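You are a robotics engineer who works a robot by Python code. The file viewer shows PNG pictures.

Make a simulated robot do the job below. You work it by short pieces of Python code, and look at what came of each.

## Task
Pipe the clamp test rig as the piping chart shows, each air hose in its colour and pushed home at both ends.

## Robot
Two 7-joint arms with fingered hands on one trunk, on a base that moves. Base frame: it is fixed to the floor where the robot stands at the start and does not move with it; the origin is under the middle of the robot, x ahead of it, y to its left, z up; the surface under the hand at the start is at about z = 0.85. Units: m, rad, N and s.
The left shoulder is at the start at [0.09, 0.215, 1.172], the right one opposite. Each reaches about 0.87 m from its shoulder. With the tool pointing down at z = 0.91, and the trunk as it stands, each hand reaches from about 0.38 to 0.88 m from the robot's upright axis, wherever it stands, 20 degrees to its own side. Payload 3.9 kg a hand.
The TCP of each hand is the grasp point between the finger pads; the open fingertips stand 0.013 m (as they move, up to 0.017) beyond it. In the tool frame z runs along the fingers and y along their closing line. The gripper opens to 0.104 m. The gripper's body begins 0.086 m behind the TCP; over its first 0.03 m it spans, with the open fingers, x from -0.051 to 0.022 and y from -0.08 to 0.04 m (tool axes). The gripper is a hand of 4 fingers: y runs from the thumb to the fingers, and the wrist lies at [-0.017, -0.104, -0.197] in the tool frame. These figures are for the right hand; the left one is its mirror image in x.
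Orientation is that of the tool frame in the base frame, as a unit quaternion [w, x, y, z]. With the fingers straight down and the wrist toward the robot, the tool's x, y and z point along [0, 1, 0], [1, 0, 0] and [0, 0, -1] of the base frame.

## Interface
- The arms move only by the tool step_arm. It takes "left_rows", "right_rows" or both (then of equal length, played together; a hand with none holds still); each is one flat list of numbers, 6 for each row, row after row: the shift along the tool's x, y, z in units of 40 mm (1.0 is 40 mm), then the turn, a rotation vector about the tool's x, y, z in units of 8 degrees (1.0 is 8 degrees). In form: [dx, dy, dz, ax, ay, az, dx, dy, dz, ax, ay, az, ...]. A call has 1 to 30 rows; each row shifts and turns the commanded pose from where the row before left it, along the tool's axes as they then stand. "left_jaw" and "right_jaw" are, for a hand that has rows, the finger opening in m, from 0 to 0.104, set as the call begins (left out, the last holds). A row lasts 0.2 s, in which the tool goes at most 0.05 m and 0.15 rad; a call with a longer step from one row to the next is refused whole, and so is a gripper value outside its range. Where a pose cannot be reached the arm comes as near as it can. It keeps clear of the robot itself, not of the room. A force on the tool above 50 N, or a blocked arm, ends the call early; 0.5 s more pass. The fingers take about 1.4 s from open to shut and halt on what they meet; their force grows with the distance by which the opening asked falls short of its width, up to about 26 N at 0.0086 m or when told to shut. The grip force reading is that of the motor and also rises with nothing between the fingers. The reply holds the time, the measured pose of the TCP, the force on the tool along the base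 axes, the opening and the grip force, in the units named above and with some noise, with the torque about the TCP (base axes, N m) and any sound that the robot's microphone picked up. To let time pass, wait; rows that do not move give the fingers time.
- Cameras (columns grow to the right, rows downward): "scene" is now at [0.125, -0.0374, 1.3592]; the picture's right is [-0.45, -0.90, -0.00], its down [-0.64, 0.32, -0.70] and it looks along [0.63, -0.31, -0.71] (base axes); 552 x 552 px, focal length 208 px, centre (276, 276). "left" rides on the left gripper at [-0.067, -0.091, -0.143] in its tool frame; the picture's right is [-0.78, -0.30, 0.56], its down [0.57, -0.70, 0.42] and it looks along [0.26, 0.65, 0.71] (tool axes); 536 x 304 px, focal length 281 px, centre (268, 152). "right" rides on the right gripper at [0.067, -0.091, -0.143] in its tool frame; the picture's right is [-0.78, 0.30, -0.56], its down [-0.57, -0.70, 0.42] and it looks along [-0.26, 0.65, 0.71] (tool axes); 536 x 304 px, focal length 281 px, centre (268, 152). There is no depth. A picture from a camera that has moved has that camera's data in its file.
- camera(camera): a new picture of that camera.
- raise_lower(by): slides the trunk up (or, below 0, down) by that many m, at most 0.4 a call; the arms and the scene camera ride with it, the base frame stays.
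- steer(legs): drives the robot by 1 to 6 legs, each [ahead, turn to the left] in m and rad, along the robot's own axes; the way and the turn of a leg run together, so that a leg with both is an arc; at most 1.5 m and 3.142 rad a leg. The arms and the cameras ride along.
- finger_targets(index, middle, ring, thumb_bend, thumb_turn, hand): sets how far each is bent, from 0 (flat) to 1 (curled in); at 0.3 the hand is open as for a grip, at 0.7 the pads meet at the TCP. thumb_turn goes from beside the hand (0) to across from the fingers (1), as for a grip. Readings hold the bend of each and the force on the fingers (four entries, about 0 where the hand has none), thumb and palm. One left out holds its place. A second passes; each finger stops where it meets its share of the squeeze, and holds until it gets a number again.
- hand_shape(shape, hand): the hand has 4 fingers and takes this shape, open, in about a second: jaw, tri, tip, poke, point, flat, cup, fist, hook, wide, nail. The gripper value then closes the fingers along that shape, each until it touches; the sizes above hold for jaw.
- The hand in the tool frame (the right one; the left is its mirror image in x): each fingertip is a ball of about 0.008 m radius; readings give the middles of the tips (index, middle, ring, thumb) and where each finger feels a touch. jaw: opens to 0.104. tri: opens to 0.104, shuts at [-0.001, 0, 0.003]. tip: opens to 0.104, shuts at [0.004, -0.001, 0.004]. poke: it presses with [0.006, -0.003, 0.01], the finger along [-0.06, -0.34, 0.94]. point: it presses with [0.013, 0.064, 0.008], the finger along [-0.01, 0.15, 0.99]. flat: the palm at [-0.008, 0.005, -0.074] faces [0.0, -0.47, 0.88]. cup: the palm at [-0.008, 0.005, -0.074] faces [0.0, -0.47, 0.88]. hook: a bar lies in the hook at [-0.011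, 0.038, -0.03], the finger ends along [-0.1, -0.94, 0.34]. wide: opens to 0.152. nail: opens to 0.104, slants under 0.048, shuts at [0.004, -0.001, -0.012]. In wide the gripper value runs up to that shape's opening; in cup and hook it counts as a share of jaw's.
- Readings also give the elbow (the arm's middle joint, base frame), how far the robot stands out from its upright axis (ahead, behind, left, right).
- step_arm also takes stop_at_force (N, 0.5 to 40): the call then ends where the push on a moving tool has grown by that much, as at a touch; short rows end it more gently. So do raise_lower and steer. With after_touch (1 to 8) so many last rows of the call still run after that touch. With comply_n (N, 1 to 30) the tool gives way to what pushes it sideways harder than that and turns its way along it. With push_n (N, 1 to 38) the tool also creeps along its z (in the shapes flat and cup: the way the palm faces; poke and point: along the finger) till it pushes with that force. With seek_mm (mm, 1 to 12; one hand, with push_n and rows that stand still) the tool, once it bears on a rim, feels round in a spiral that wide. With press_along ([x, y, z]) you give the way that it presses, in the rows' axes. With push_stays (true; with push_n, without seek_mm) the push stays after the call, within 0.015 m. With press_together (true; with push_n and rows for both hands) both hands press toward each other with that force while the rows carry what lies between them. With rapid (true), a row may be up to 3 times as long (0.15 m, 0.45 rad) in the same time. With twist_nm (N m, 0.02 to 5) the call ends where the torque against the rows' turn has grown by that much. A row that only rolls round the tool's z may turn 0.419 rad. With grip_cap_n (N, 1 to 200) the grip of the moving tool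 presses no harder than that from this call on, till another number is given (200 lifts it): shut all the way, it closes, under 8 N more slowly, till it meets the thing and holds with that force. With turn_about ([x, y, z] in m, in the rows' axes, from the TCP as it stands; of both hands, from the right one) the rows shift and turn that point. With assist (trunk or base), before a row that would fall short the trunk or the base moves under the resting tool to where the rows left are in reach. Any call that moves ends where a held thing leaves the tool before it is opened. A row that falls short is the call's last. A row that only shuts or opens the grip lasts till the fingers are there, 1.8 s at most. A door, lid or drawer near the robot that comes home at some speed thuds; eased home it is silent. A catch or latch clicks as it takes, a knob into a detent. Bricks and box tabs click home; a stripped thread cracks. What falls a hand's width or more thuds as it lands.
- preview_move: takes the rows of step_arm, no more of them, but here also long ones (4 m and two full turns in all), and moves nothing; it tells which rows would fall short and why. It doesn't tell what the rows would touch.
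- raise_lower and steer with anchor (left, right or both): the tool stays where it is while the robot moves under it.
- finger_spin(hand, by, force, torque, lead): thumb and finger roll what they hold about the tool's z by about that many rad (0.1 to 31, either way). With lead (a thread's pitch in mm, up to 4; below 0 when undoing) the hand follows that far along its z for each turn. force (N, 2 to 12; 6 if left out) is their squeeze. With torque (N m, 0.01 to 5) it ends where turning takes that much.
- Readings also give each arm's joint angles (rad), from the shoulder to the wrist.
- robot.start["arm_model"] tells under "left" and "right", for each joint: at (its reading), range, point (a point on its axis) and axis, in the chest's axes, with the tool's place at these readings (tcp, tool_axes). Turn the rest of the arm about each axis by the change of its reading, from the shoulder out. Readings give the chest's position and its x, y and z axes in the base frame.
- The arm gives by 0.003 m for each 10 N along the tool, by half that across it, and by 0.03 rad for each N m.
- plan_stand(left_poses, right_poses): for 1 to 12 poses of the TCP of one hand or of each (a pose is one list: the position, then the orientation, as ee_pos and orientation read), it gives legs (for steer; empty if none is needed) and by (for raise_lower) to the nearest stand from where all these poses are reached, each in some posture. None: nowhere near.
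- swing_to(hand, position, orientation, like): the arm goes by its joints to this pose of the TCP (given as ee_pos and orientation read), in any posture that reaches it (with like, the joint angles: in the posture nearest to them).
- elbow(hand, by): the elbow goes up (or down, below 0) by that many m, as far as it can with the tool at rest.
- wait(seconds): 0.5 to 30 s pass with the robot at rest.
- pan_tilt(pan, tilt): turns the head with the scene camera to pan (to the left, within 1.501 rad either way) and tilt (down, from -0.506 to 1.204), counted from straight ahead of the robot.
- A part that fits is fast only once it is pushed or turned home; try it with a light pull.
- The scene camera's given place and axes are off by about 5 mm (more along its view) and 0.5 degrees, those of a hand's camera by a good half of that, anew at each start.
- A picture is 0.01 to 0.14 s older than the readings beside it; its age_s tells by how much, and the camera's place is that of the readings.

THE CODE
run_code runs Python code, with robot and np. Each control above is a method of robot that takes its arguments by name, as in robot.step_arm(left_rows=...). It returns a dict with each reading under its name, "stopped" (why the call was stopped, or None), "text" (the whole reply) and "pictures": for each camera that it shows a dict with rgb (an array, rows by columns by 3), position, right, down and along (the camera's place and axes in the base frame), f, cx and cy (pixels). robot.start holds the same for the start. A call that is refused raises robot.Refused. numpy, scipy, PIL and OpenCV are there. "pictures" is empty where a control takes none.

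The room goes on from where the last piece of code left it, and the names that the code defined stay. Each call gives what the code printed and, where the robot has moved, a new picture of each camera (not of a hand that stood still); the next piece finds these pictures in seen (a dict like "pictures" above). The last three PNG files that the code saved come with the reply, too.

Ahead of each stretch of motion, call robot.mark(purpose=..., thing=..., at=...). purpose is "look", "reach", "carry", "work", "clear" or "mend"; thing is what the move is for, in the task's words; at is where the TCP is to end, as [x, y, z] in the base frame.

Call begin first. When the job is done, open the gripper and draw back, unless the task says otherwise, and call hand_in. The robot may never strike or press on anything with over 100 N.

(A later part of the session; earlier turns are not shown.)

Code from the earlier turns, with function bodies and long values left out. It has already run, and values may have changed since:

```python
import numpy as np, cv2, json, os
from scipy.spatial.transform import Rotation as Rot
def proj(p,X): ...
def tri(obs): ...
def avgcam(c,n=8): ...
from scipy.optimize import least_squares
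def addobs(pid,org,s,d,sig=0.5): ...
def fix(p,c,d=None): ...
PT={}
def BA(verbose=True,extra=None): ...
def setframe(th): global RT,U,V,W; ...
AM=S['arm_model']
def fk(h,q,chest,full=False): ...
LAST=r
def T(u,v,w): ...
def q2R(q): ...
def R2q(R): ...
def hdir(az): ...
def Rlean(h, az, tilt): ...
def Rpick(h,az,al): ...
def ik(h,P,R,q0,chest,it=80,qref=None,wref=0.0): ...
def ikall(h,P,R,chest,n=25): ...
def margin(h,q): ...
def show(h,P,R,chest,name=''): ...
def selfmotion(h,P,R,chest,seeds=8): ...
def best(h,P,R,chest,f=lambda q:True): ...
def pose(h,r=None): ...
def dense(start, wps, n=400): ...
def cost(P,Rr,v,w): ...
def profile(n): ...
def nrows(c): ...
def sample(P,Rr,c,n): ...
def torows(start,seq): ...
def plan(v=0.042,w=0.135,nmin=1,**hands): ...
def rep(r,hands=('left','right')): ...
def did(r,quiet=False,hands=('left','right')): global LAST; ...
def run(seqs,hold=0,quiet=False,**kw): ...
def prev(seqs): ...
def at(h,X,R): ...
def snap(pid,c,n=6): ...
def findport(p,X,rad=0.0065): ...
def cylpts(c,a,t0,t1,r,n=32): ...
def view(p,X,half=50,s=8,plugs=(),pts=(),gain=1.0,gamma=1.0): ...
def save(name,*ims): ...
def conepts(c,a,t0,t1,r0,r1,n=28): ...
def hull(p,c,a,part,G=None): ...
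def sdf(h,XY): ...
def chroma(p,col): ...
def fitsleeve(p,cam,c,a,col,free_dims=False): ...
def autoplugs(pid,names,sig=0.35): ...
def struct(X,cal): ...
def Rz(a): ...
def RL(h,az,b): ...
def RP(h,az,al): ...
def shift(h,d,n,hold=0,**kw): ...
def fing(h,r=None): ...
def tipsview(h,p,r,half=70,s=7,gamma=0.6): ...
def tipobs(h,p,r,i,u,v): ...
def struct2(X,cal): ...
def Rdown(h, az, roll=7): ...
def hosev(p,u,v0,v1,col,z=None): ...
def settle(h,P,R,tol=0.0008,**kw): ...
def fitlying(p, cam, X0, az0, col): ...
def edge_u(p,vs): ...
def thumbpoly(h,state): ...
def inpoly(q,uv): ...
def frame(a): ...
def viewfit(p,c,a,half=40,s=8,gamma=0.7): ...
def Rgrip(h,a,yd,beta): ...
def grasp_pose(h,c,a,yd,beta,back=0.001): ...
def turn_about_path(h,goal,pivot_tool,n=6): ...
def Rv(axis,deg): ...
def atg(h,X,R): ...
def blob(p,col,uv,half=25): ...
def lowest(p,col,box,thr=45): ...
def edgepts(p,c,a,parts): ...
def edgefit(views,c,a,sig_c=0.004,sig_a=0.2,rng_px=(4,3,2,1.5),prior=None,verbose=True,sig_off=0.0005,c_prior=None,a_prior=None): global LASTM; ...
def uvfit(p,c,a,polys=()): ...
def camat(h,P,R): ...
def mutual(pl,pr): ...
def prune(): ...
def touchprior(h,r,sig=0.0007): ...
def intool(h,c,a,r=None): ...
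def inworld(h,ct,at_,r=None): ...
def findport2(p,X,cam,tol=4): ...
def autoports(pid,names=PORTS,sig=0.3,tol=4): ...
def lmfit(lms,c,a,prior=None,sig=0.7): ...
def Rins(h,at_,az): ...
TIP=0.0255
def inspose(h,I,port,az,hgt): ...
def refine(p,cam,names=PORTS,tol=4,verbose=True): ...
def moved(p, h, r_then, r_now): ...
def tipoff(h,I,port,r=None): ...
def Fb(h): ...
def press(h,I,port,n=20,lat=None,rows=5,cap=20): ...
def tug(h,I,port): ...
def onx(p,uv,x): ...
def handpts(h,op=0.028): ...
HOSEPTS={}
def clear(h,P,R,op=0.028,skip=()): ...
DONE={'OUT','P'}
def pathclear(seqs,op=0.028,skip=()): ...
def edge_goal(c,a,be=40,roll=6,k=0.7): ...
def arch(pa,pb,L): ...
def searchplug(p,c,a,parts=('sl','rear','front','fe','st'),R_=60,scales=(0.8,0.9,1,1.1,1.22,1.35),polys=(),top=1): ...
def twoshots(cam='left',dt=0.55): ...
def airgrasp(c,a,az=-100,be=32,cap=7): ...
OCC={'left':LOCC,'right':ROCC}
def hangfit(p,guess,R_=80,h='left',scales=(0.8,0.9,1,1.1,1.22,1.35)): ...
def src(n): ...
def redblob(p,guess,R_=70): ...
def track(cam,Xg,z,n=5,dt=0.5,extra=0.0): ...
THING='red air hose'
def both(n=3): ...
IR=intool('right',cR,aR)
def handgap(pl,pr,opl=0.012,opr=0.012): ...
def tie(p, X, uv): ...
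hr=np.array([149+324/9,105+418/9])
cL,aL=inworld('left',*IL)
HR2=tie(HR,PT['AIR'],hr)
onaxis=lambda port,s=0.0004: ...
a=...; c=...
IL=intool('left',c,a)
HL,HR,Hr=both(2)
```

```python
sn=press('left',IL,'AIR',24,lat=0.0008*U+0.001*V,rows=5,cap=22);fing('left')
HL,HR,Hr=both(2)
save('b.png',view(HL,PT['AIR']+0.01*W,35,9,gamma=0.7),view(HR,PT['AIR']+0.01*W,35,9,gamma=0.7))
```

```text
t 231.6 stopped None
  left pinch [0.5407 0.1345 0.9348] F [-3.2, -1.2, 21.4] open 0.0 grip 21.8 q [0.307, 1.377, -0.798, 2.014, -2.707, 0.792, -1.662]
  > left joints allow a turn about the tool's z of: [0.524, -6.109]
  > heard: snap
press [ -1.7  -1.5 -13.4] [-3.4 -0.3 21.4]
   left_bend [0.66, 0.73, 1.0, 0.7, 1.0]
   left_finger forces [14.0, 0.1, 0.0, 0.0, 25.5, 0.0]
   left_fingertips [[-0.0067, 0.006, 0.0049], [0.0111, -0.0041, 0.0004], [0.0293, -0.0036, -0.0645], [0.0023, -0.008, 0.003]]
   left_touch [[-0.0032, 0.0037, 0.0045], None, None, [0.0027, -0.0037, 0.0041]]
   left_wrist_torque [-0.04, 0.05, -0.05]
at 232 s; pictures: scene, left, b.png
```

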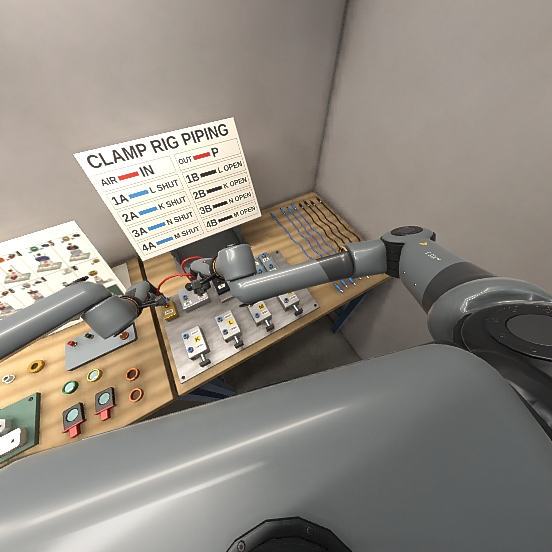

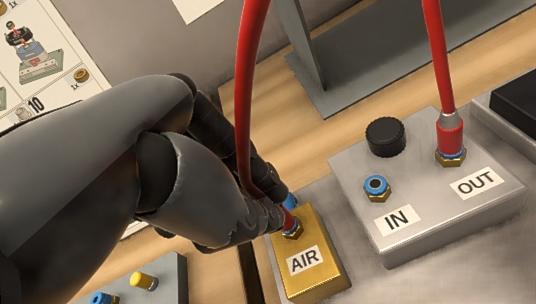

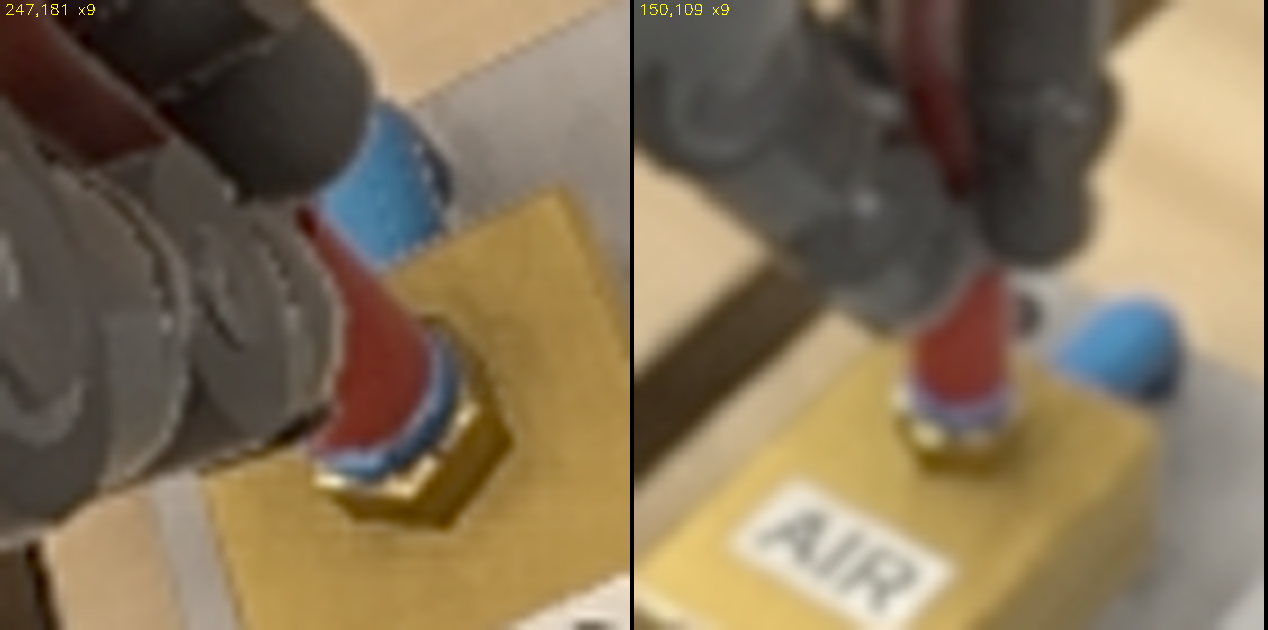

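```python
DONE.add('AIR');HOSEPTS['AIRup']=np.array([PT['AIR']+z*W for z in np.linspace(0.03,0.12,10)])
chest=np.array(LAST['chest position'])
for az in(20,30,35,40,45,50):
    P,R=inspose('right',IR,'IN',az,-0.014);o=[]
    for dz in(0,-0.05):
        q,e=ik('right',P,R,LAST['right_joint angles'],chest+[0,0,dz],200);o.append((round(e*1e3,1),q.round(2).tolist()))
    print(az,clear('right',P,R,0.012,skip=('IN',)),o[0],o[1][0],(camat('right',P,R)['position']@RT).round(3))
print(np.array(AM['right']['range']).T)
pr=inspose('right',IR,'IN',40,0.012)
for X,az,tl in((T(0.53,0.25,0.98),-100,45),(T(0.54,0.24,0.97),-105,55),(T(0.56,0.25,0.98),-110,50)):
    pl=atg('left',X,Rlean('left',az,tl));cam=camat('left',*pl);d=(cam['position']-PT['IN'])@RT
    print(proj(cam,PT['IN']).round(),d.round(3),handgap(pl,pr,0.03),ik('left',*pl,LAST['left_joint angles'],chest)[1])
```

```text
20 [(0, 'knob', 'index'), (7, 'OUT-P', 'middle'), (7, 'OUT', 'middle')] (np.float64(23.0), [1.18, -0.37, -1.69, 0.75, 0.73, -1.6, 2.62]) 0.0 [0.545 0.184 1.066]
30 [(3, 'knob', 'index'), (7, 'OUT-P', 'middle'), (8, 'OUT', 'middle')] (np.float64(0.0), [1.0, -0.37, -1.51, 0.77, 0.35, -1.56, 2.39]) 0.0 [0.526 0.184 1.066]
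35 [(5, 'knob', 'index'), (8, 'OUT-P', 'middle'), (9, 'OUT', 'middle')] (np.float64(0.0), [0.87, -0.35, -1.38, 0.81, 0.1, -1.54, 2.25]) 0.0 [0.516 0.183 1.066]
40 [(6, 'knob', 'index'), (7, 'OUT-P', 'palm'), (10, 'OUT', 'ring')] (np.float64(0.0), [0.86, -0.29, -1.39, 0.9, 0.09, -1.51, 2.2]) 0.0 [0.507 0.18  1.066]
45 [(4, 'OUT-P', 'palm'), (5, 'knob', 'middle'), (7, 'OUT', 'ring')] (np.float64(0.0), [0.86, -0.24, -1.41, 0.98, 0.09, -1.48, 2.15]) 0.0 [0.498 0.177 1.066]
50 [(0, 'OUT-P', 'ring'), (4, 'knob', 'middle'), (5, 'OUT', 'ring')] (np.float64(0.0), [0.85, -0.19, -1.43, 1.05, 0.09, -1.44, 2.09]) 0.0 [0.489 0.174 1.066]
[[-1.1519 -0.4014 -2.5656  0.0349 -2.8623 -2.0071 -3.002 ]
 [ 2.9671  2.5656  2.5656  2.5133  2.8623  2.0071  3.002 ]]
[398. 191.] [-0.085  0.245  0.218] (100, 'thumb', 'camera') 1.7779552576937735e-08
[372. 202.] [-0.062  0.266  0.196] (110, 'thumb', 'camera') 5.690726885047191e-09
[387. 199.] [-0.038  0.27   0.213] (111, 'thumb', 'camera') 1.2965997176275466e-07
at 232 s; pictures: none, as the robot has not moved
```

```python
l0,RL0=pose('left');p0,R0=pose('right')
pl=atg('left',T(0.54,0.245,0.975),Rlean('left',-105,52))
pr=inspose('right',IR,'IN',39,0.014)
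mid=(pr[0]+0.04*W-0.035*U-0.005*V,Rv(W,12)@pr[1])
# left first, right joins in later
sL=plan(left=[(l0+0.02*W+0.012*V,RL0),(l0+0.035*W+0.05*V,RL0),pl],v=0.03)['left']
sR=plan(right=[mid,pr],v=0.03)['right']
def stagger(a,b,delay):
    n=max(len(a),len(b)+delay);return a+[a[-1]]*(n-len(a)),b
def merge(delays={},**s):
    n=max(len(x)+delays.get(h,0) for h,x in s.items())
    return {h:[pose(h)]*delays.get(h,0)+x+[x[-1]]*(n-len(x)-delays.get(h,0)) for h,x in s.items()}
sq=merge({'right':2},left=sL,right=sR)
pathclear({'left':sq['left']},0.028,skip=('AIR','AIRup'));pathclear({'right':sq['right']},0.012,skip=('IN',));r=prev(sq);print([handgap(a,b,0.028)[0] for a,b in zip(sq['left'],sq['right'])])
```

```text
clearance left [((40, 'airblock', 'thumb'), 0), ((54, 'airblock', 'thumb'), 1), ((69, 'airblock', 'thumb'), 2)]
 clearance right [((9, 'OUT-P', 'middle'), 11), ((11, 'OUT-P', 'middle'), 10), ((11, 'OUT-P', 'middle'), 12)]
13 rows: every row is in reach
left fingertips at the last pose, as now bent (base frame): [[0.465, 0.374, 0.971], [0.455, 0.388, 0.96], [0.455, 0.451, 0.985], [0.451, 0.381, 0.966]]
right fingertips at the last pose, as now bent (base frame): [[0.509, 0.223, 0.947], [0.508, 0.203, 0.943], [0.473, 0.188, 1.004], [0.497, 0.224, 0.945]]
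[81, 95, 107, 120, 126, 133, 141, 149, 148, 136, 122, 116, 109]
at 232 s; pictures: scene
```

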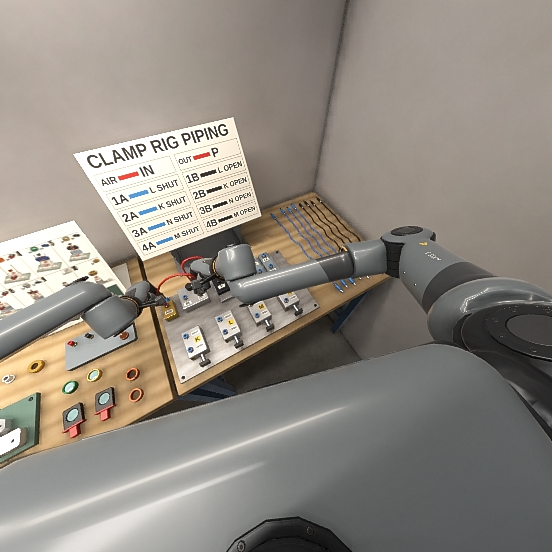

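```python
robot.mark(purpose="clear",thing=THING,at=[float(x) for x in pl[0]])
sq=merge({'left':1,'right':3},left=sL,right=sR)
sqa={h:s[:4] for h,s in sq.items()}
rows={h:torows(pose(h),s) for h,s in sq.items()}
robot.mark(purpose="carry",thing=THING,at=[float(x) for x in pr[0]])
run(sq,left_jaw=0.03);fing('right')
HL,HR,Hr=both(4);HLr=refine(HL,'left');HRr=refine(HR,'right')
cR,aR=inworld('right',*IR);print(tipoff('right',IR,'IN'))
save('a.png',view(HLr,cR+0.015*aR,35,9,[(cR,aR)],pts=[PT['IN']],gamma=0.6),view(HRr,cR+0.015*aR,45,7,[(cR,aR)],pts=[PT['IN']],gamma=0.6))
save('b.png',view(HLr,cR+0.015*aR,35,9,gamma=0.6))
```

```text
t 237.9 stopped None
  left pinch [0.5425 0.2416 0.9687] F [0.4, -0.6, 0.5] open 0.0305 grip 0.1 q [1.168, 1.513, -2.124, 1.375, -2.515, -0.838, -1.251]
  right pinch [0.5482 0.0823 0.9445] F [-0.2, -0.2, 0.0] open 0.0 grip 12.8 q [1.058, -0.215, -1.527, 1.045, 0.374, -1.583, 2.321]
  > left joints allow a turn about the tool's z of: [1.222, -0.698]
  > right joints allow a turn about the tool's z of: [0.0, -3.142]
  err left [  2.2  -0.4 -11.1] mm 0.69 deg
  err right [ 3.9  1.4 -1.7] mm 0.29 deg
   right_bend [0.71, 0.67, 1.0, 0.69, 1.0]
   right_finger forces [0.1, 7.1, 0.1, 0.0, 12.7, 0.0]
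   right_fingertips [[0.0065, 0.0012, 0.003], [-0.0108, 0.0127, 0.004], [-0.0301, -0.0058, -0.0644], [-0.0001, -0.0087, 0.0038]]
   right_touch [None, [-0.0098, 0.006, 0.0037], None, [0.0001, -0.0036, 0.0025]]
   right_wrist_torque [0.03, 0.01, 0.0]
no ports
no ports
[ 3.8  1.4 12.3]
at 238 s; pictures: scene, right, left, a.png, b.png
```

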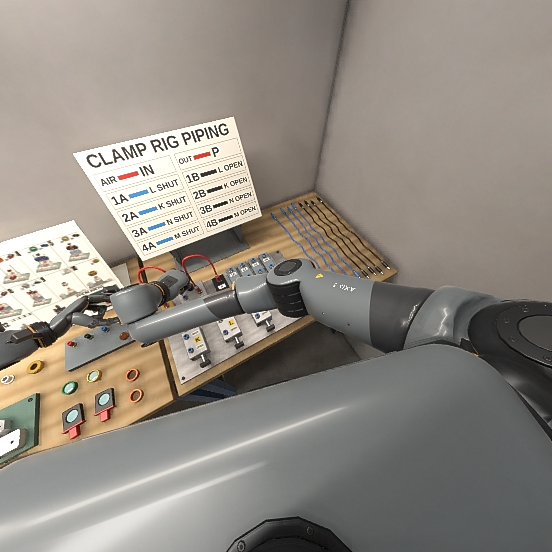

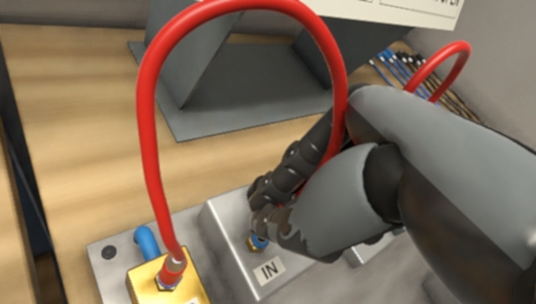

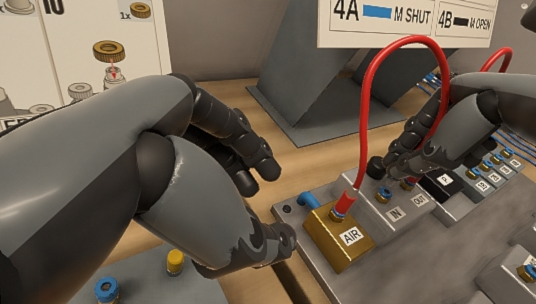

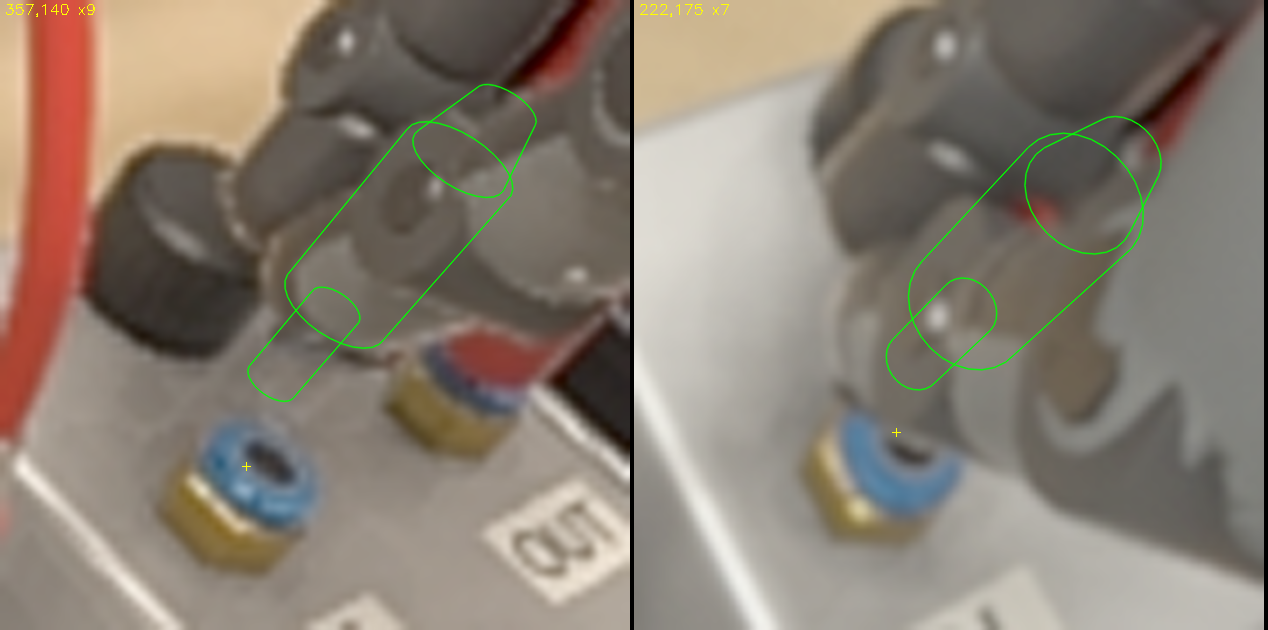

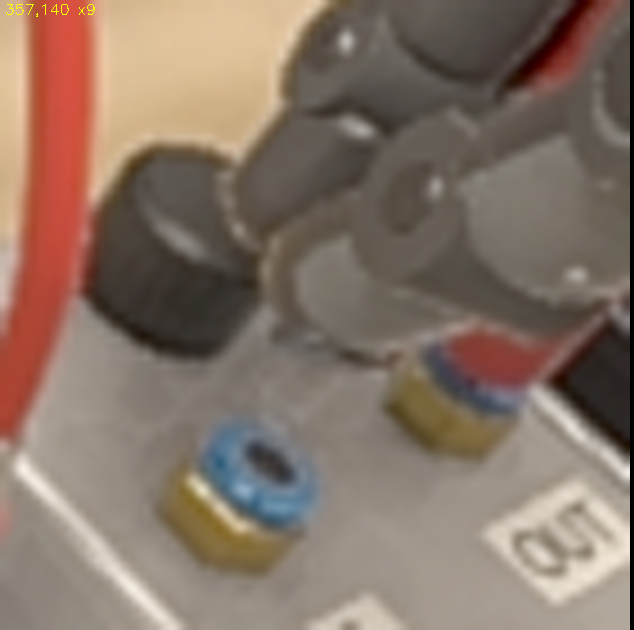

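```python
HL,HR,Hr=both(10)
def stretch(im,lo,hi): return (np.clip((im.astype(float)-lo)/(hi-lo),0,1)*255).astype(np.uint8)
v=view(HL,np.array([387.,183.]),20,16);g=np.median(v[300:400,200:400]);print(g)
save('a.png',stretch(v,g-25,g+25),view(HR,np.array([260.,236.]),20,16))
```

```text
76.0
at 241 s; pictures: a.png
```

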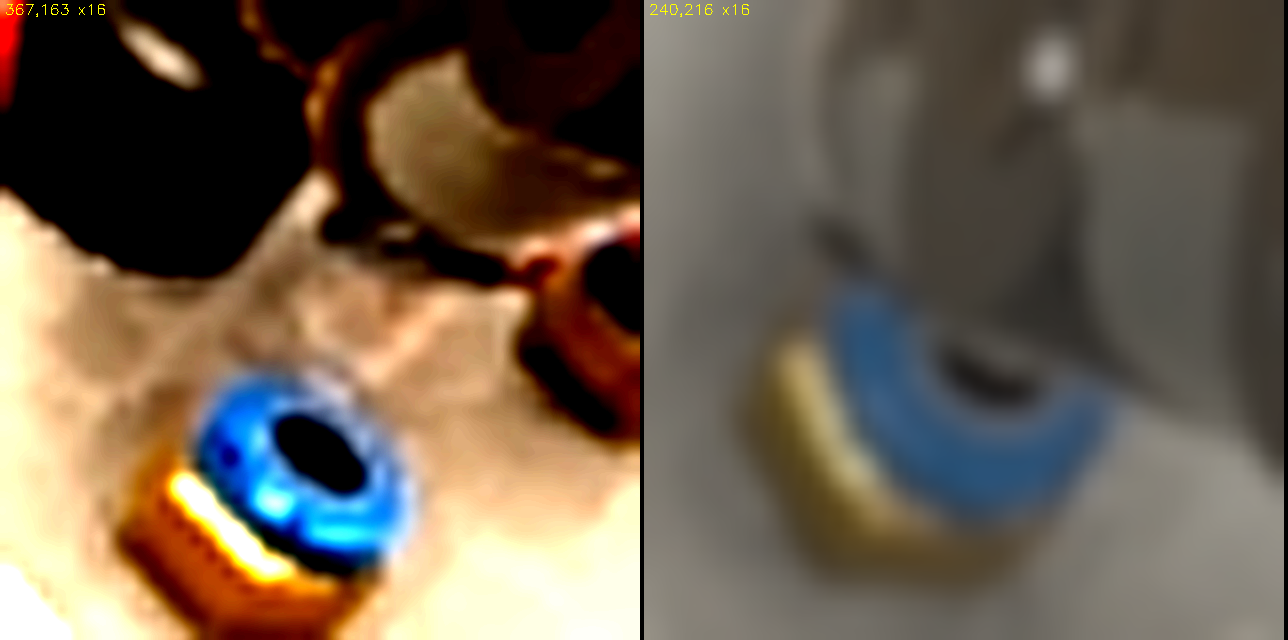

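```python
def aim(h,I,port,own=None,other=None,sd=0.0015,st=0.0008):
    # own=(pic,hole uv); other=(pic,hole uv,tip uv or None). returns tip-port in bench axes (m)
    c,a=inworld(h,*I);tp=c+a*0.025
    def res(x):
        Q=PT[port]+x[:3];t=tp+x[3:];r=[x[:3]/sd,x[3:]/st]
        if own: r.append((proj(own[0],Q)-own[1])/0.6)
        if other: r.append(((proj(other[0],t)-proj(other[0],Q))-(np.array(other[2])-other[1]))/0.6)
        return np.concatenate(r)
    s=least_squares(res,np.zeros(6),x_scale=1e-3);x=s.x
    d=(c+a*TIP+x[3:]-PT[port]-x[:3])@RT;print('aim: tip-port',(d*1e3).round(1),'port shift',(x[:3]@RT*1e3).round(1),'tip shift',(x[3:]@RT*1e3).round(1),'res',s.fun[6:].round(1));return d
d=aim('right',IR,'IN',(HR,np.array([262.0,238.0])),(HL,np.array([387.0,191.4]),(388.6,184.3)))
```

```text
aim: tip-port [3.8 2.  9.7] port shift [-1.3 -0.3  1.7] tip shift [-1.3  0.3 -0.9] res [-0.4 -1.1 -0.2 -1.6]
at 241 s; pictures: none, as the robot has not moved
```

```python
robot.mark(purpose="work",thing=THING,at=[float(x) for x in pose('right')[0]-0.024*W-0.004*U])
shift('right',T(-0.0038,-0.002,-0.0065),3,stop_at_force=4);print(tipoff('right',IR,'IN'))
HL,HR,Hr=both(5)
v=view(HL,np.array([387.,187.]),20,16)
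save('a.png',stretch(v,30,140),view(HR,np.array([260.,232.]),20,16))
```

```text
t 242.4 stopped None
  right pinch [0.544  0.0789 0.9387] F [-0.5, 0.2, 0.8] open 0.0 grip 12.8 q [1.112, -0.187, -1.604, 1.084, 0.464, -1.564, 2.386]
  > right joints allow a turn about the tool's z of: [0.0, -3.142]
[-0.3 -2.1  6.5]
at 243 s; pictures: scene, right, a.png
```

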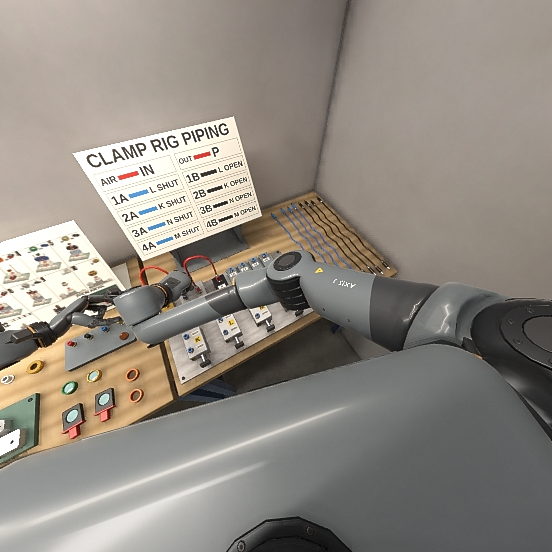

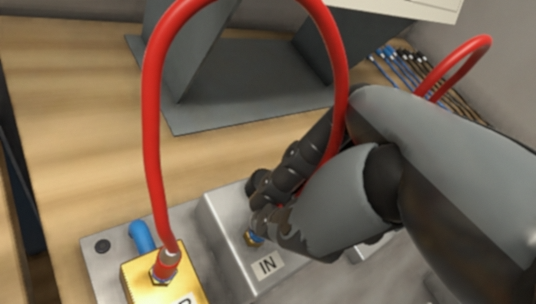

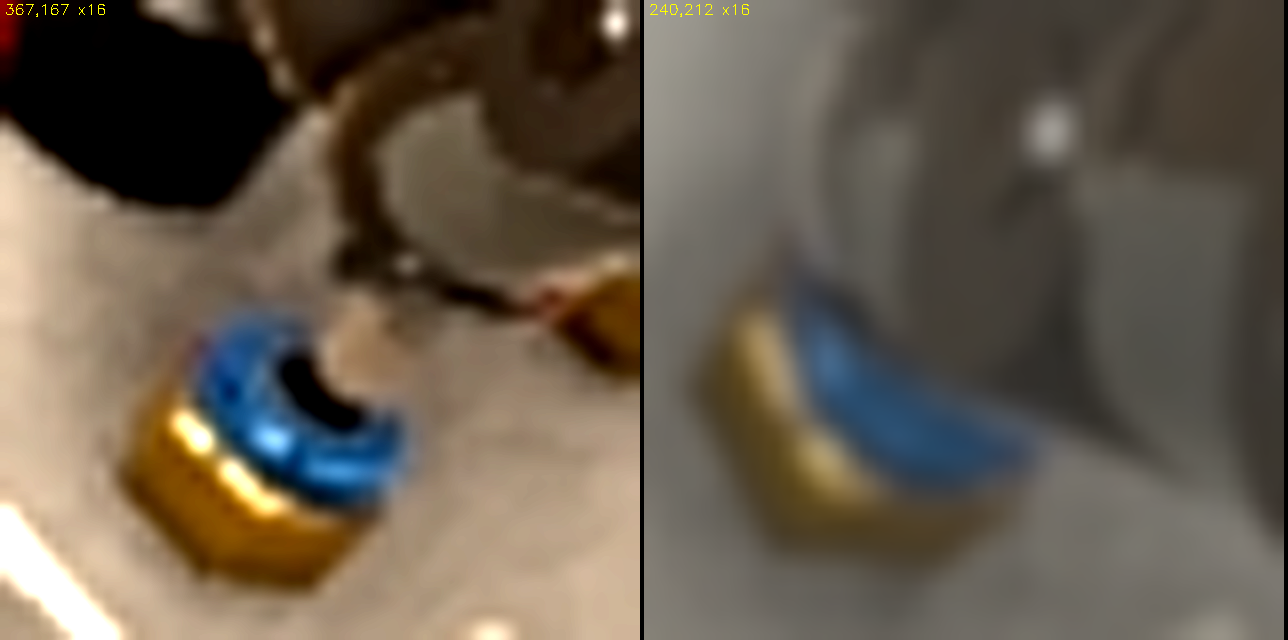

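```python
shift('right',T(0.0007,0.001,-0.001),1,stop_at_force=4)
shift('right',-0.012*W,5,stop_at_force=5);print(tipoff('right',IR,'IN'),Fb('right'))
HL,HR,Hr=both(3)
v=view(HL,np.array([387.,187.]),20,16)
save('a.png',stretch(v,30,140),view(HR,np.array([260.,232.]),20,16))
```

```text
t 246.1 stopped None
  right pinch [0.5454 0.079  0.9389] F [-0.3, -0.6, -0.2] open 0.0 grip 12.9 q [1.126, -0.192, -1.618, 1.073, 0.485, -1.555, 2.393]
  > right joints allow a turn about the tool's z of: [0.0, -3.142]
t 247.8 stopped stopped in row 5 (right hand): the force on the tool changed by as much as was asked; the commanded pose now lies on the row's line, as far along as the tool got
  right pinch [0.5445 0.0803 0.9304] F [0.9, -1.4, -3.1] open 0.0 grip 13.3 q [1.161, -0.199, -1.669, 1.059, 0.543, -1.524, 2.428]
  > right joints allow a turn about the tool's z of: [0.0, -2.967]
  > stopped in row 5 (right hand): the force on the tool changed by as much as was asked; the commanded pose now lies on the row's line, as far along as the tool got
[ 0.2 -0.7 -1.8] [ 0.5 -1.6 -3.1]
at 248 s; pictures: scene, right, a.png
```

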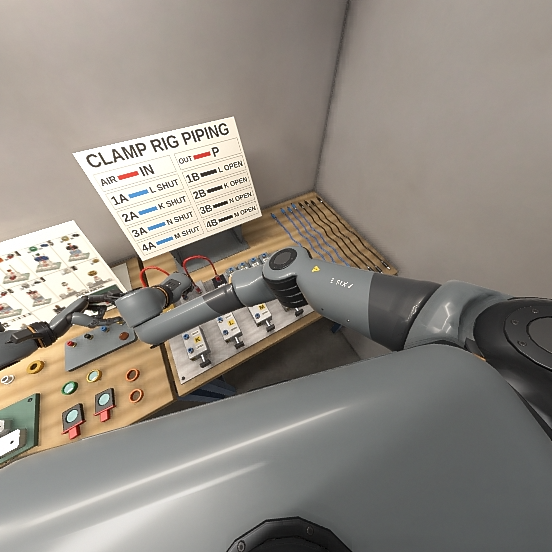

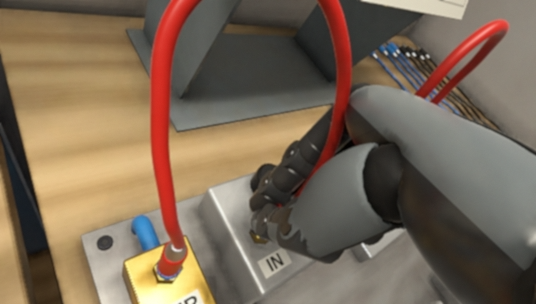

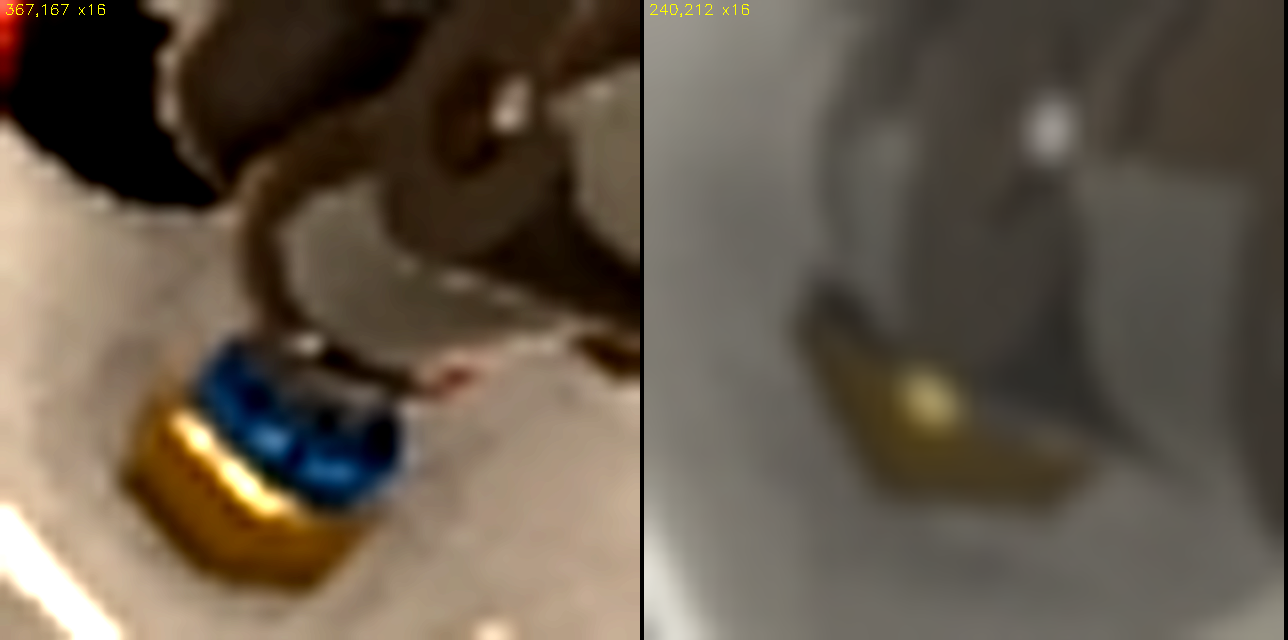

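```python
sn=press('right',IR,'IN',24,rows=6,cap=20);fing('right')
HL,HR,Hr=both(2)
save('a.png',stretch(view(HL,np.array([387.,187.]),30,10),20,150),view(HR,np.array([260.,222.]),30,10,gamma=0.7))
```

```text
t 249.2 stopped None
  right pinch [0.5447 0.0811 0.9201] F [4.2, 2.0, 17.8] open 0.0 grip 19.9 q [1.141, -0.227, -1.689, 1.004, 0.529, -1.496, 2.428]
  > right joints allow a turn about the tool's z of: [0.0, -2.967]
  > heard: snap
press [  0.6  -0.  -12.1] [ 4.6  0.8 17.8]
   right_bend [0.71, 0.68, 1.0, 0.69, 1.0]
   right_finger forces [0.9, 17.7, 0.1, 0.0, 25.3, 0.0]
   right_fingertips [[0.0071, 0.0002, 0.0034], [-0.0117, 0.0106, 0.0044], [-0.0301, -0.0058, -0.0644], [0.0, -0.0075, 0.003]]
   right_touch [[0.0002, 0.0049, -0.0097], [-0.0097, 0.0075, 0.0067], None, [0.0004, -0.0047, 0.0021]]
   right_wrist_torque [-0.1, 0.02, 0.04]
at 249 s; pictures: scene, right, a.png
```

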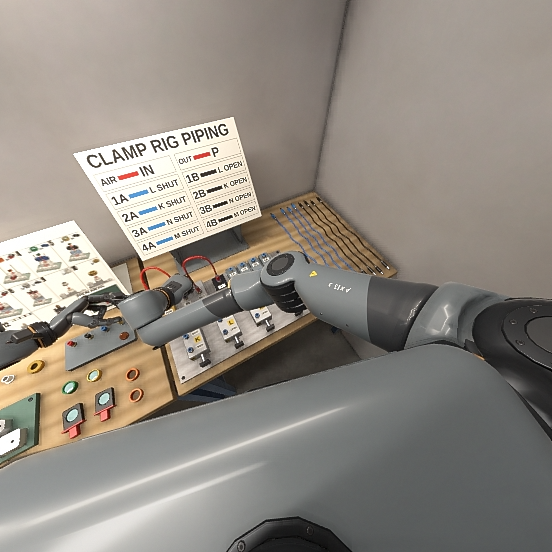

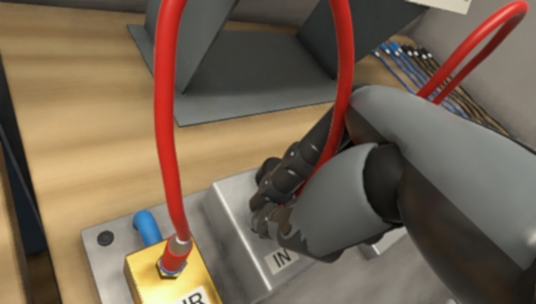

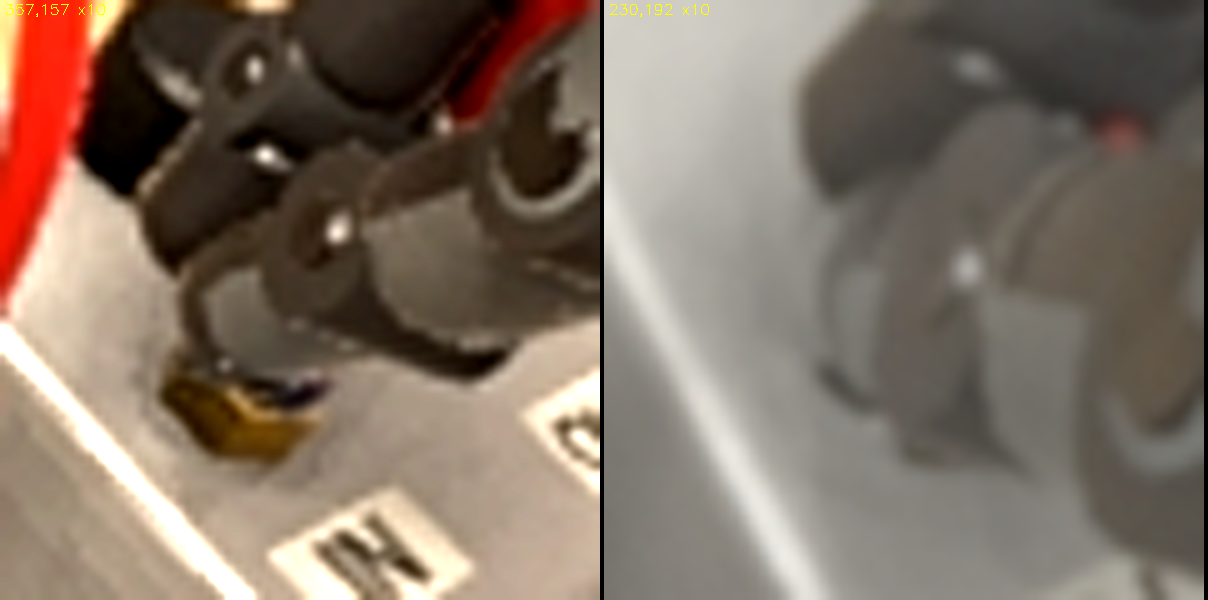

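```python
DONE.add('IN');HOSEPTS.pop('AIRup',None);HOSEPTS['AIR-IN']=arch('AIR','IN',0.326)
p0,R0=pose('right');print(clear('right',p0,R0,0.012,skip=('IN','AIR-IN')),clear('right',p0,R0,0.022,skip=('IN','AIR-IN')))
Rp=Rdown('right',-90,0);b=PT['b1n']
hov=(T(0.326,-0.436,0.915),Rp)
e=hdir(39)
wps=[(p0+0.018*W-0.008*e,R0),(p0+0.05*W-0.05*e+0.01*V,R0),(T(0.43,0.03,1.03),Rv(W,10)@R0),(T(0.36,-0.25,1.04),Rv(W,20)@Rp),(hov[0]+0.06*W,Rp),hov]
sq=plan(right=wps,v=0.042)
sq={'right':[pose('right')]+sq['right']}
for i,(P,R) in enumerate(sq['right']): print(i,(P@RT).round(3),clear('right',P,R,0.022,skip=('IN','AIR-IN')))
r=prev(sq)
```

```text
[(7, 'knob', 'middle'), (8, 'OUT-P', 'palm'), (11, 'OUT', 'middle')] [(4, 'knob', 'middle'), (8, 'OUT-P', 'middle'), (9, 'OUT', 'middle')]
0 [0.541 0.078 0.923] [(4, 'knob', 'middle'), (8, 'OUT-P', 'middle'), (9, 'OUT', 'middle')]
1 [0.536 0.074 0.936] [(4, 'OUT-P', 'middle'), (9, 'OUT', 'middle'), (13, 'knob', 'index')]
2 [0.519 0.065 0.957] [(2, 'OUT-P', 'middle'), (12, 'OUT', 'middle'), (37, 'knob', 'index')]
3 [0.489 0.052 0.983] [(17, 'OUT-P', 'index'), (40, 'OUT', 'index'), (74, 'regulator', 'middle')]
4 [0.458 0.04  1.008] [(45, 'OUT-P', 'index'), (75, 'OUT', 'index'), (95, 'K', 'thumb')]
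5 [0.429 0.024 1.03 ] [(73, 'OUT-P', 'index'), (105, 'LS', 'middle'), (111, 'OUT', 'index')]
6 [ 0.419 -0.016  1.032] [(87, 'OUT-P', 'index'), (102, 'LS', 'thumb'), (112, 'LO', 'thumb')]
7 [ 0.409 -0.056  1.033] [(105, 'OUT-P', 'index'), (108, 'MS', 'middle'), (110, 'LS', 'thumb')]
8 [ 0.398 -0.096  1.035] [(105, 'MS', 'middle'), (113, 'MO', 'thumb'), (119, 'M', 'middle')]
9 [ 0.388 -0.136  1.036] [(109, 'MO', 'thumb'), (109, 'MS', 'thumb'), (121, 'M', 'middle')]
10 [ 0.378 -0.176  1.037] [(112, 'NO', 'middle'), (113, 'NS', 'middle'), (117, 'MO', 'thumb')]
11 [ 0.368 -0.216  1.039] [(111, 'NO', 'middle'), (112, 'NS', 'index'), (124, 'N', 'middle')]
12 [ 0.359 -0.257  1.038] [(110, 'NO', 'thumb'), (119, 'NS', 'thumb'), (123, 'N', 'thumb')]
13 [ 0.352 -0.295  1.024] [(108, 'NO', 'thumb'), (110, 'N', 'thumb'), (120, 'NS', 'thumb')]
14 [ 0.345 -0.334  1.011] [(107, 'N', 'thumb'), (119, 'NO', 'thumb'), (132, 'NS', 'thumb')]
15 [ 0.338 -0.372  0.997] [(117, 'N', 'thumb'), (125, 'plate', 'thumb'), (135, 'bench', 'thumb')]
16 [ 0.331 -0.411  0.984] [(121, 'bench', 'thumb'), (126, 'plate', 'thumb'), (139, 'N', 'thumb')]
17 [ 0.326 -0.436  0.958] [(96, 'bench', 'thumb'), (120, 'plate', 'thumb'), (150, 'N', 'thumb')]
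18 [ 0.326 -0.436  0.929] [(67, 'bench', 'thumb'), (101, 'plate', 'thumb'), (136, 'N', 'thumb')]
19 [ 0.326 -0.436  0.915] [(53, 'bench', 'thumb'), (93, 'plate', 'thumb'), (130, 'N', 'thumb')]
20 rows: every row is in reach
right fingertips at the last pose, as now bent (base frame): [[0.432, -0.334, 0.901], [0.418, -0.349, 0.901], [0.396, -0.339, 0.969], [0.423, -0.328, 0.903]]
at 249 s; pictures: scene
```

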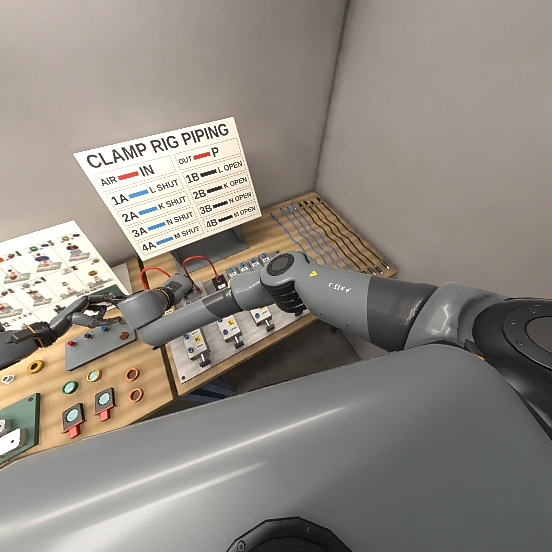

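```python
def unload(h,sq,dz=0.009):
    # rows for a path that starts from a pressed pose: the commanded pose lies deeper than the measured one
    P,R=pose(h);return torows((P-dz*W,R),[(P,R)]+sq)
def runrows(rows,quiet=False,goal=None,**kw):
    n=len(next(iter(rows.values())))//6;i=0
    while i<n:
        m=min(30,n-i);r=did(robot.step_arm(**{h+'_rows':[float(v) for v in x[6*i:6*(i+m)]] for h,x in rows.items()},**kw),True);i+=m
        if r['stopped']:break
    if not quiet:
        rep(r,tuple(rows))
        for h,g in (goal or {}).items():
            p,R=pose(h);print('  err',h,((p-g[0])@RT*1000).round(1),'mm',np.rad2deg(Rot.from_matrix(R@g[1].T).magnitude()).round(2),'deg')
    return r
wps=[(p0+0.02*W-0.006*e,R0),(p0+0.045*W-0.045*hdir(20),R0),(T(0.43,0.03,1.02),Rv(W,10)@R0),(T(0.36,-0.25,1.02),Rv(W,20)@Rp),(hov[0]+0.05*W,Rp),hov]
s=plan(right=wps,v=0.042)['right'];pathclear({'right':s},0.022,skip=('IN','AIR-IN'))
rows={'right':unload('right',s)}
r=robot.preview_move(right_rows=[float(v) for v in rows['right']]);print(r['text'][:60])
if 'every row' in r['text']:
    robot.mark(purpose="clear",thing="red air hose",at=[float(x) for x in s[4][0]])
    THING='blue air hose'
    robot.mark(purpose="reach",thing=THING,at=[float(x) for x in hov[0]])
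    runrows(rows,goal={'right':hov},right_jaw=0.022)
    HL,HR,Hr=both(3)
    save('a.png',view(HL,PT['IN']+0.01*W,60,5,gamma=0.7),view(HR,PT['b1n'],60,5,gamma=0.7))
```

```text
clearance right [((4, 'OUT-P', 'middle'), 1), ((5, 'OUT-P', 'middle'), 0), ((21, 'OUT-P', 'index'), 2)]
every row is in reach
right fingertips at the last pose, as 
t 253.6 stopped None
  right pinch [ 0.3282 -0.4339  0.911 ] F [0.3, 0.9, 0.5] open 0.022 grip 0.1 q [0.714, 1.286, -1.518, 2.133, 0.559, -1.553, 2.616]
  > right joints allow a turn about the tool's z of: [0.698, -6.283]
  err right [-1.8  2.1 -0.3] mm 0.78 deg
at 254 s; pictures: scene, right, a.png
```

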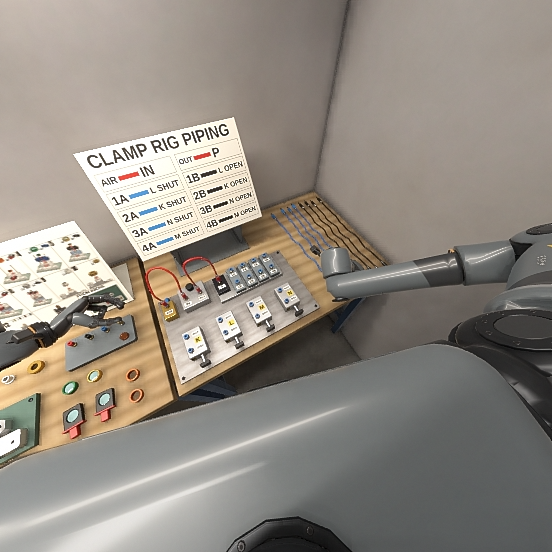

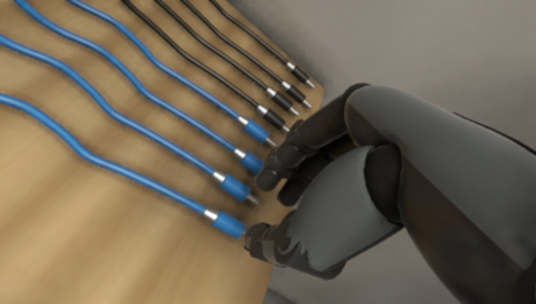

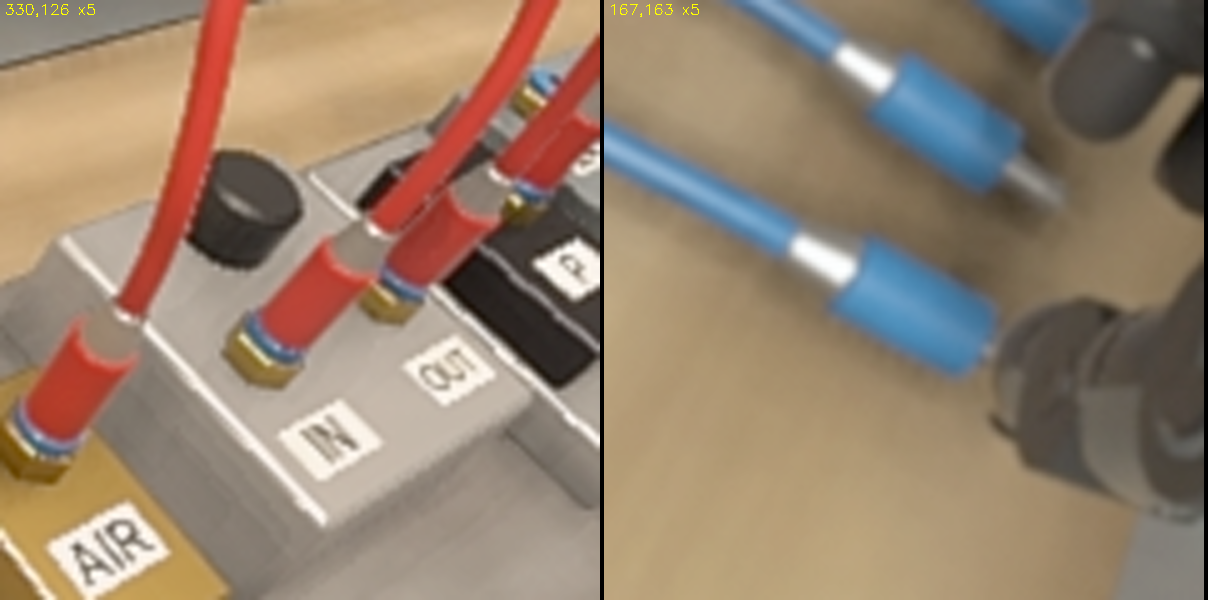

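```python
ZP=0.8557
def lyfit(p,X0,az=180,polys=None,rng=(4,3,2,1.5),verbose=False):
    polys=[OCC['right']] if polys is None else polys
    X0=np.array([X0[0],X0[1],ZP]);pri=lambda c,a:[(c[2]-ZP)/0.0003,a[2]/0.02]
    c,a=edgefit([(p,['sl','rear','front','fe'],polys,1)],X0,hdir(az),sig_c=0.005,sig_a=0.25,prior=pri,sig_off=1e-5,rng_px=rng,verbose=verbose)
    return c,a
ims=[]
for n in('b1n','b2n','b3n','b4n','k1n','k2n','k3n','k4n'):
    c,a=lyfit(HR,PT[n],polys=[thumbpoly('right','open')]);ab=a@RT
    print(n,(c@RT).round(4),'d',((c-PT[n])@RT*1e3).round(1),'az',np.rad2deg(np.arctan2(ab[1],ab[0])).round(1));ims.append(viewfit(HR,c,a,25,6))
    if n=='b1n': cb,ab1=c,a
save('a.png',*ims[:4]);save('b.png',*ims[4:])
```

```text
b1n [ 0.3246 -0.4359  0.8558] d [-0.5 -0.5 -0.8] az -176.8
b2n [ 0.3325 -0.4669  0.8558] d [-0.8 -0.6 -0.9] az 178.7
b3n [ 0.3258 -0.4995  0.8557] d [-0.5 -0.6 -1. ] az 178.9
b4n [ 0.3375 -0.5354  0.8558] d [-0.7 -0.8 -1. ] az 179.3
k1n [ 0.3256 -0.5656  0.8556] d [-1.4 -0.7 -1.1] az -177.6
k2n [ 0.3256 -0.5985  0.8557] d [-1.3 -0.4 -1. ] az -176.8
k3n [ 0.3131 -0.6271  0.8556] d [-1.5 -0.7 -1.1] az -176.1
k4n [ 0.3183 -0.6665  0.8556] d [-1.8 -0.8 -1.1] az -175.3
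at 254 s; pictures: a.png, b.png
```

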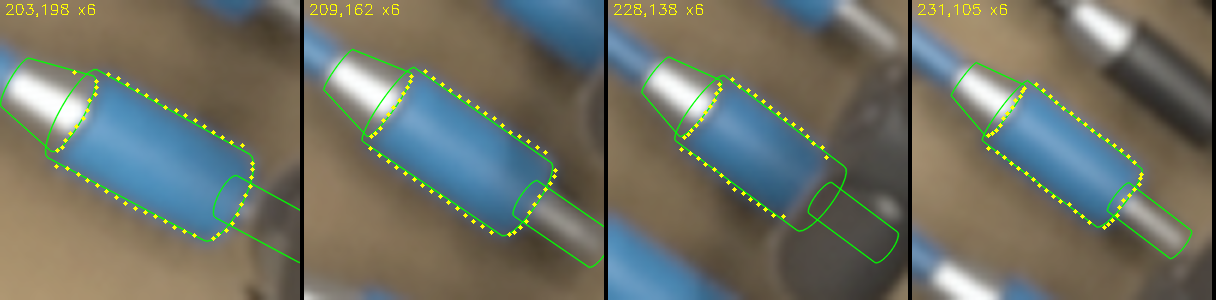

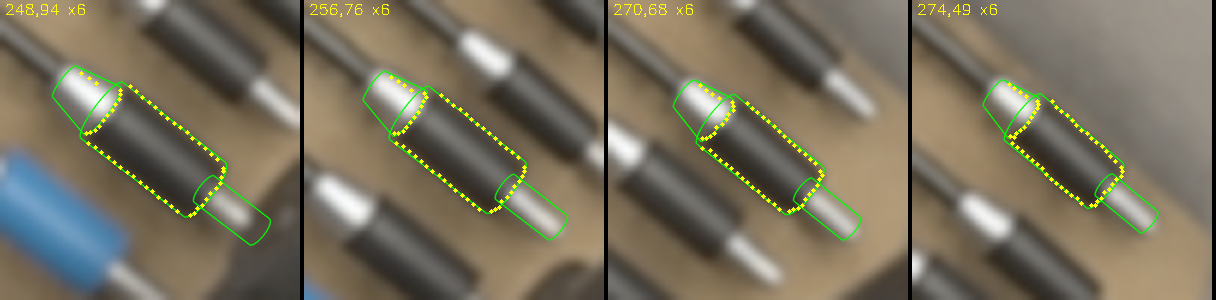

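```python
for n in('b1n','b2n','b3n','b4n','k1n','k2n','k3n','k4n'): PT[n]=lyfit(HR,PT[n],polys=[thumbpoly('right','open')])[0]
def tablepick(c,a,Rp=None,op=0.022):
    ab=a@RT;az=np.rad2deg(np.arctan2(-ab[1],-ab[0]))
    Rp=Rdown('right',-90+0.7*az,0) if Rp is None else Rp
    g=c-Rp@np.array([-0.0015,-0.0005,0]);g[2]=0.8655
    robot.mark(purpose="reach",thing=THING,at=[float(x) for x in g])
    run(plan(right=[(g+0.014*W,Rp),(g,Rp)],v=0.02),quiet=True,right_jaw=op)
    p,R=pose('right');print('at',((p-g)@RT*1e3).round(1),Fb('right'))
    d=R.T@((g-p)*[1,1,0])/0.04
    did(robot.step_arm(right_rows=[float(x) for x in d]+[0.]*3+[0.]*6*2,push_n=3,press_along=[float(x) for x in R.T@-W]),True);print('touch',(pose('right')[0]@RT).round(4),Fb('right'))
    did(robot.step_arm(right_rows=[0.]*6*2,right_jaw=0.0,push_n=3,grip_cap_n=9,press_along=[float(x) for x in R.T@-W]),hands=('right',));fing('right')
tablepick(cb,ab1)
q=fix(robot.camera(camera='right')['pictures']['right'],'right');save('a.png',view(q,cb,50,7,gamma=0.7))
```

```text
at [-0.8 -1.3 -0.9] [0.3 0.2 0. ]
touch [ 0.3254 -0.4357  0.8624] [-1.   0.3  2.1]
t 256.8 stopped None
  right pinch [ 0.3303 -0.4367  0.859 ] F [-0.7, 0.0, 4.8] open 0.0085 grip 9.3 q [0.682, 1.204, -1.583, 1.997, 0.461, -1.45, 2.628]
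  > right joints allow a turn about the tool's z of: [1.047, -1.571]
   right_bend [0.68, 0.67, 0.95, 0.66, 1.0]
   right_finger forces [0.6, 1.3, 0.0, 0.0, 6.0, 0.0]
   right_fingertips [[0.0085, 0.0117, 0.0039], [-0.0108, 0.0114, 0.0041], [-0.03, -0.0069, -0.054], [0.0, -0.0152, 0.0031]]
   right_touch [[0.0076, 0.0031, 0.0044], [-0.0112, 0.0052, 0.0058], None, [0.002, -0.0151, 0.0101]]
   right_wrist_torque [0.1, 0.01, 0.01]
at 257 s; pictures: scene, right, a.png
```

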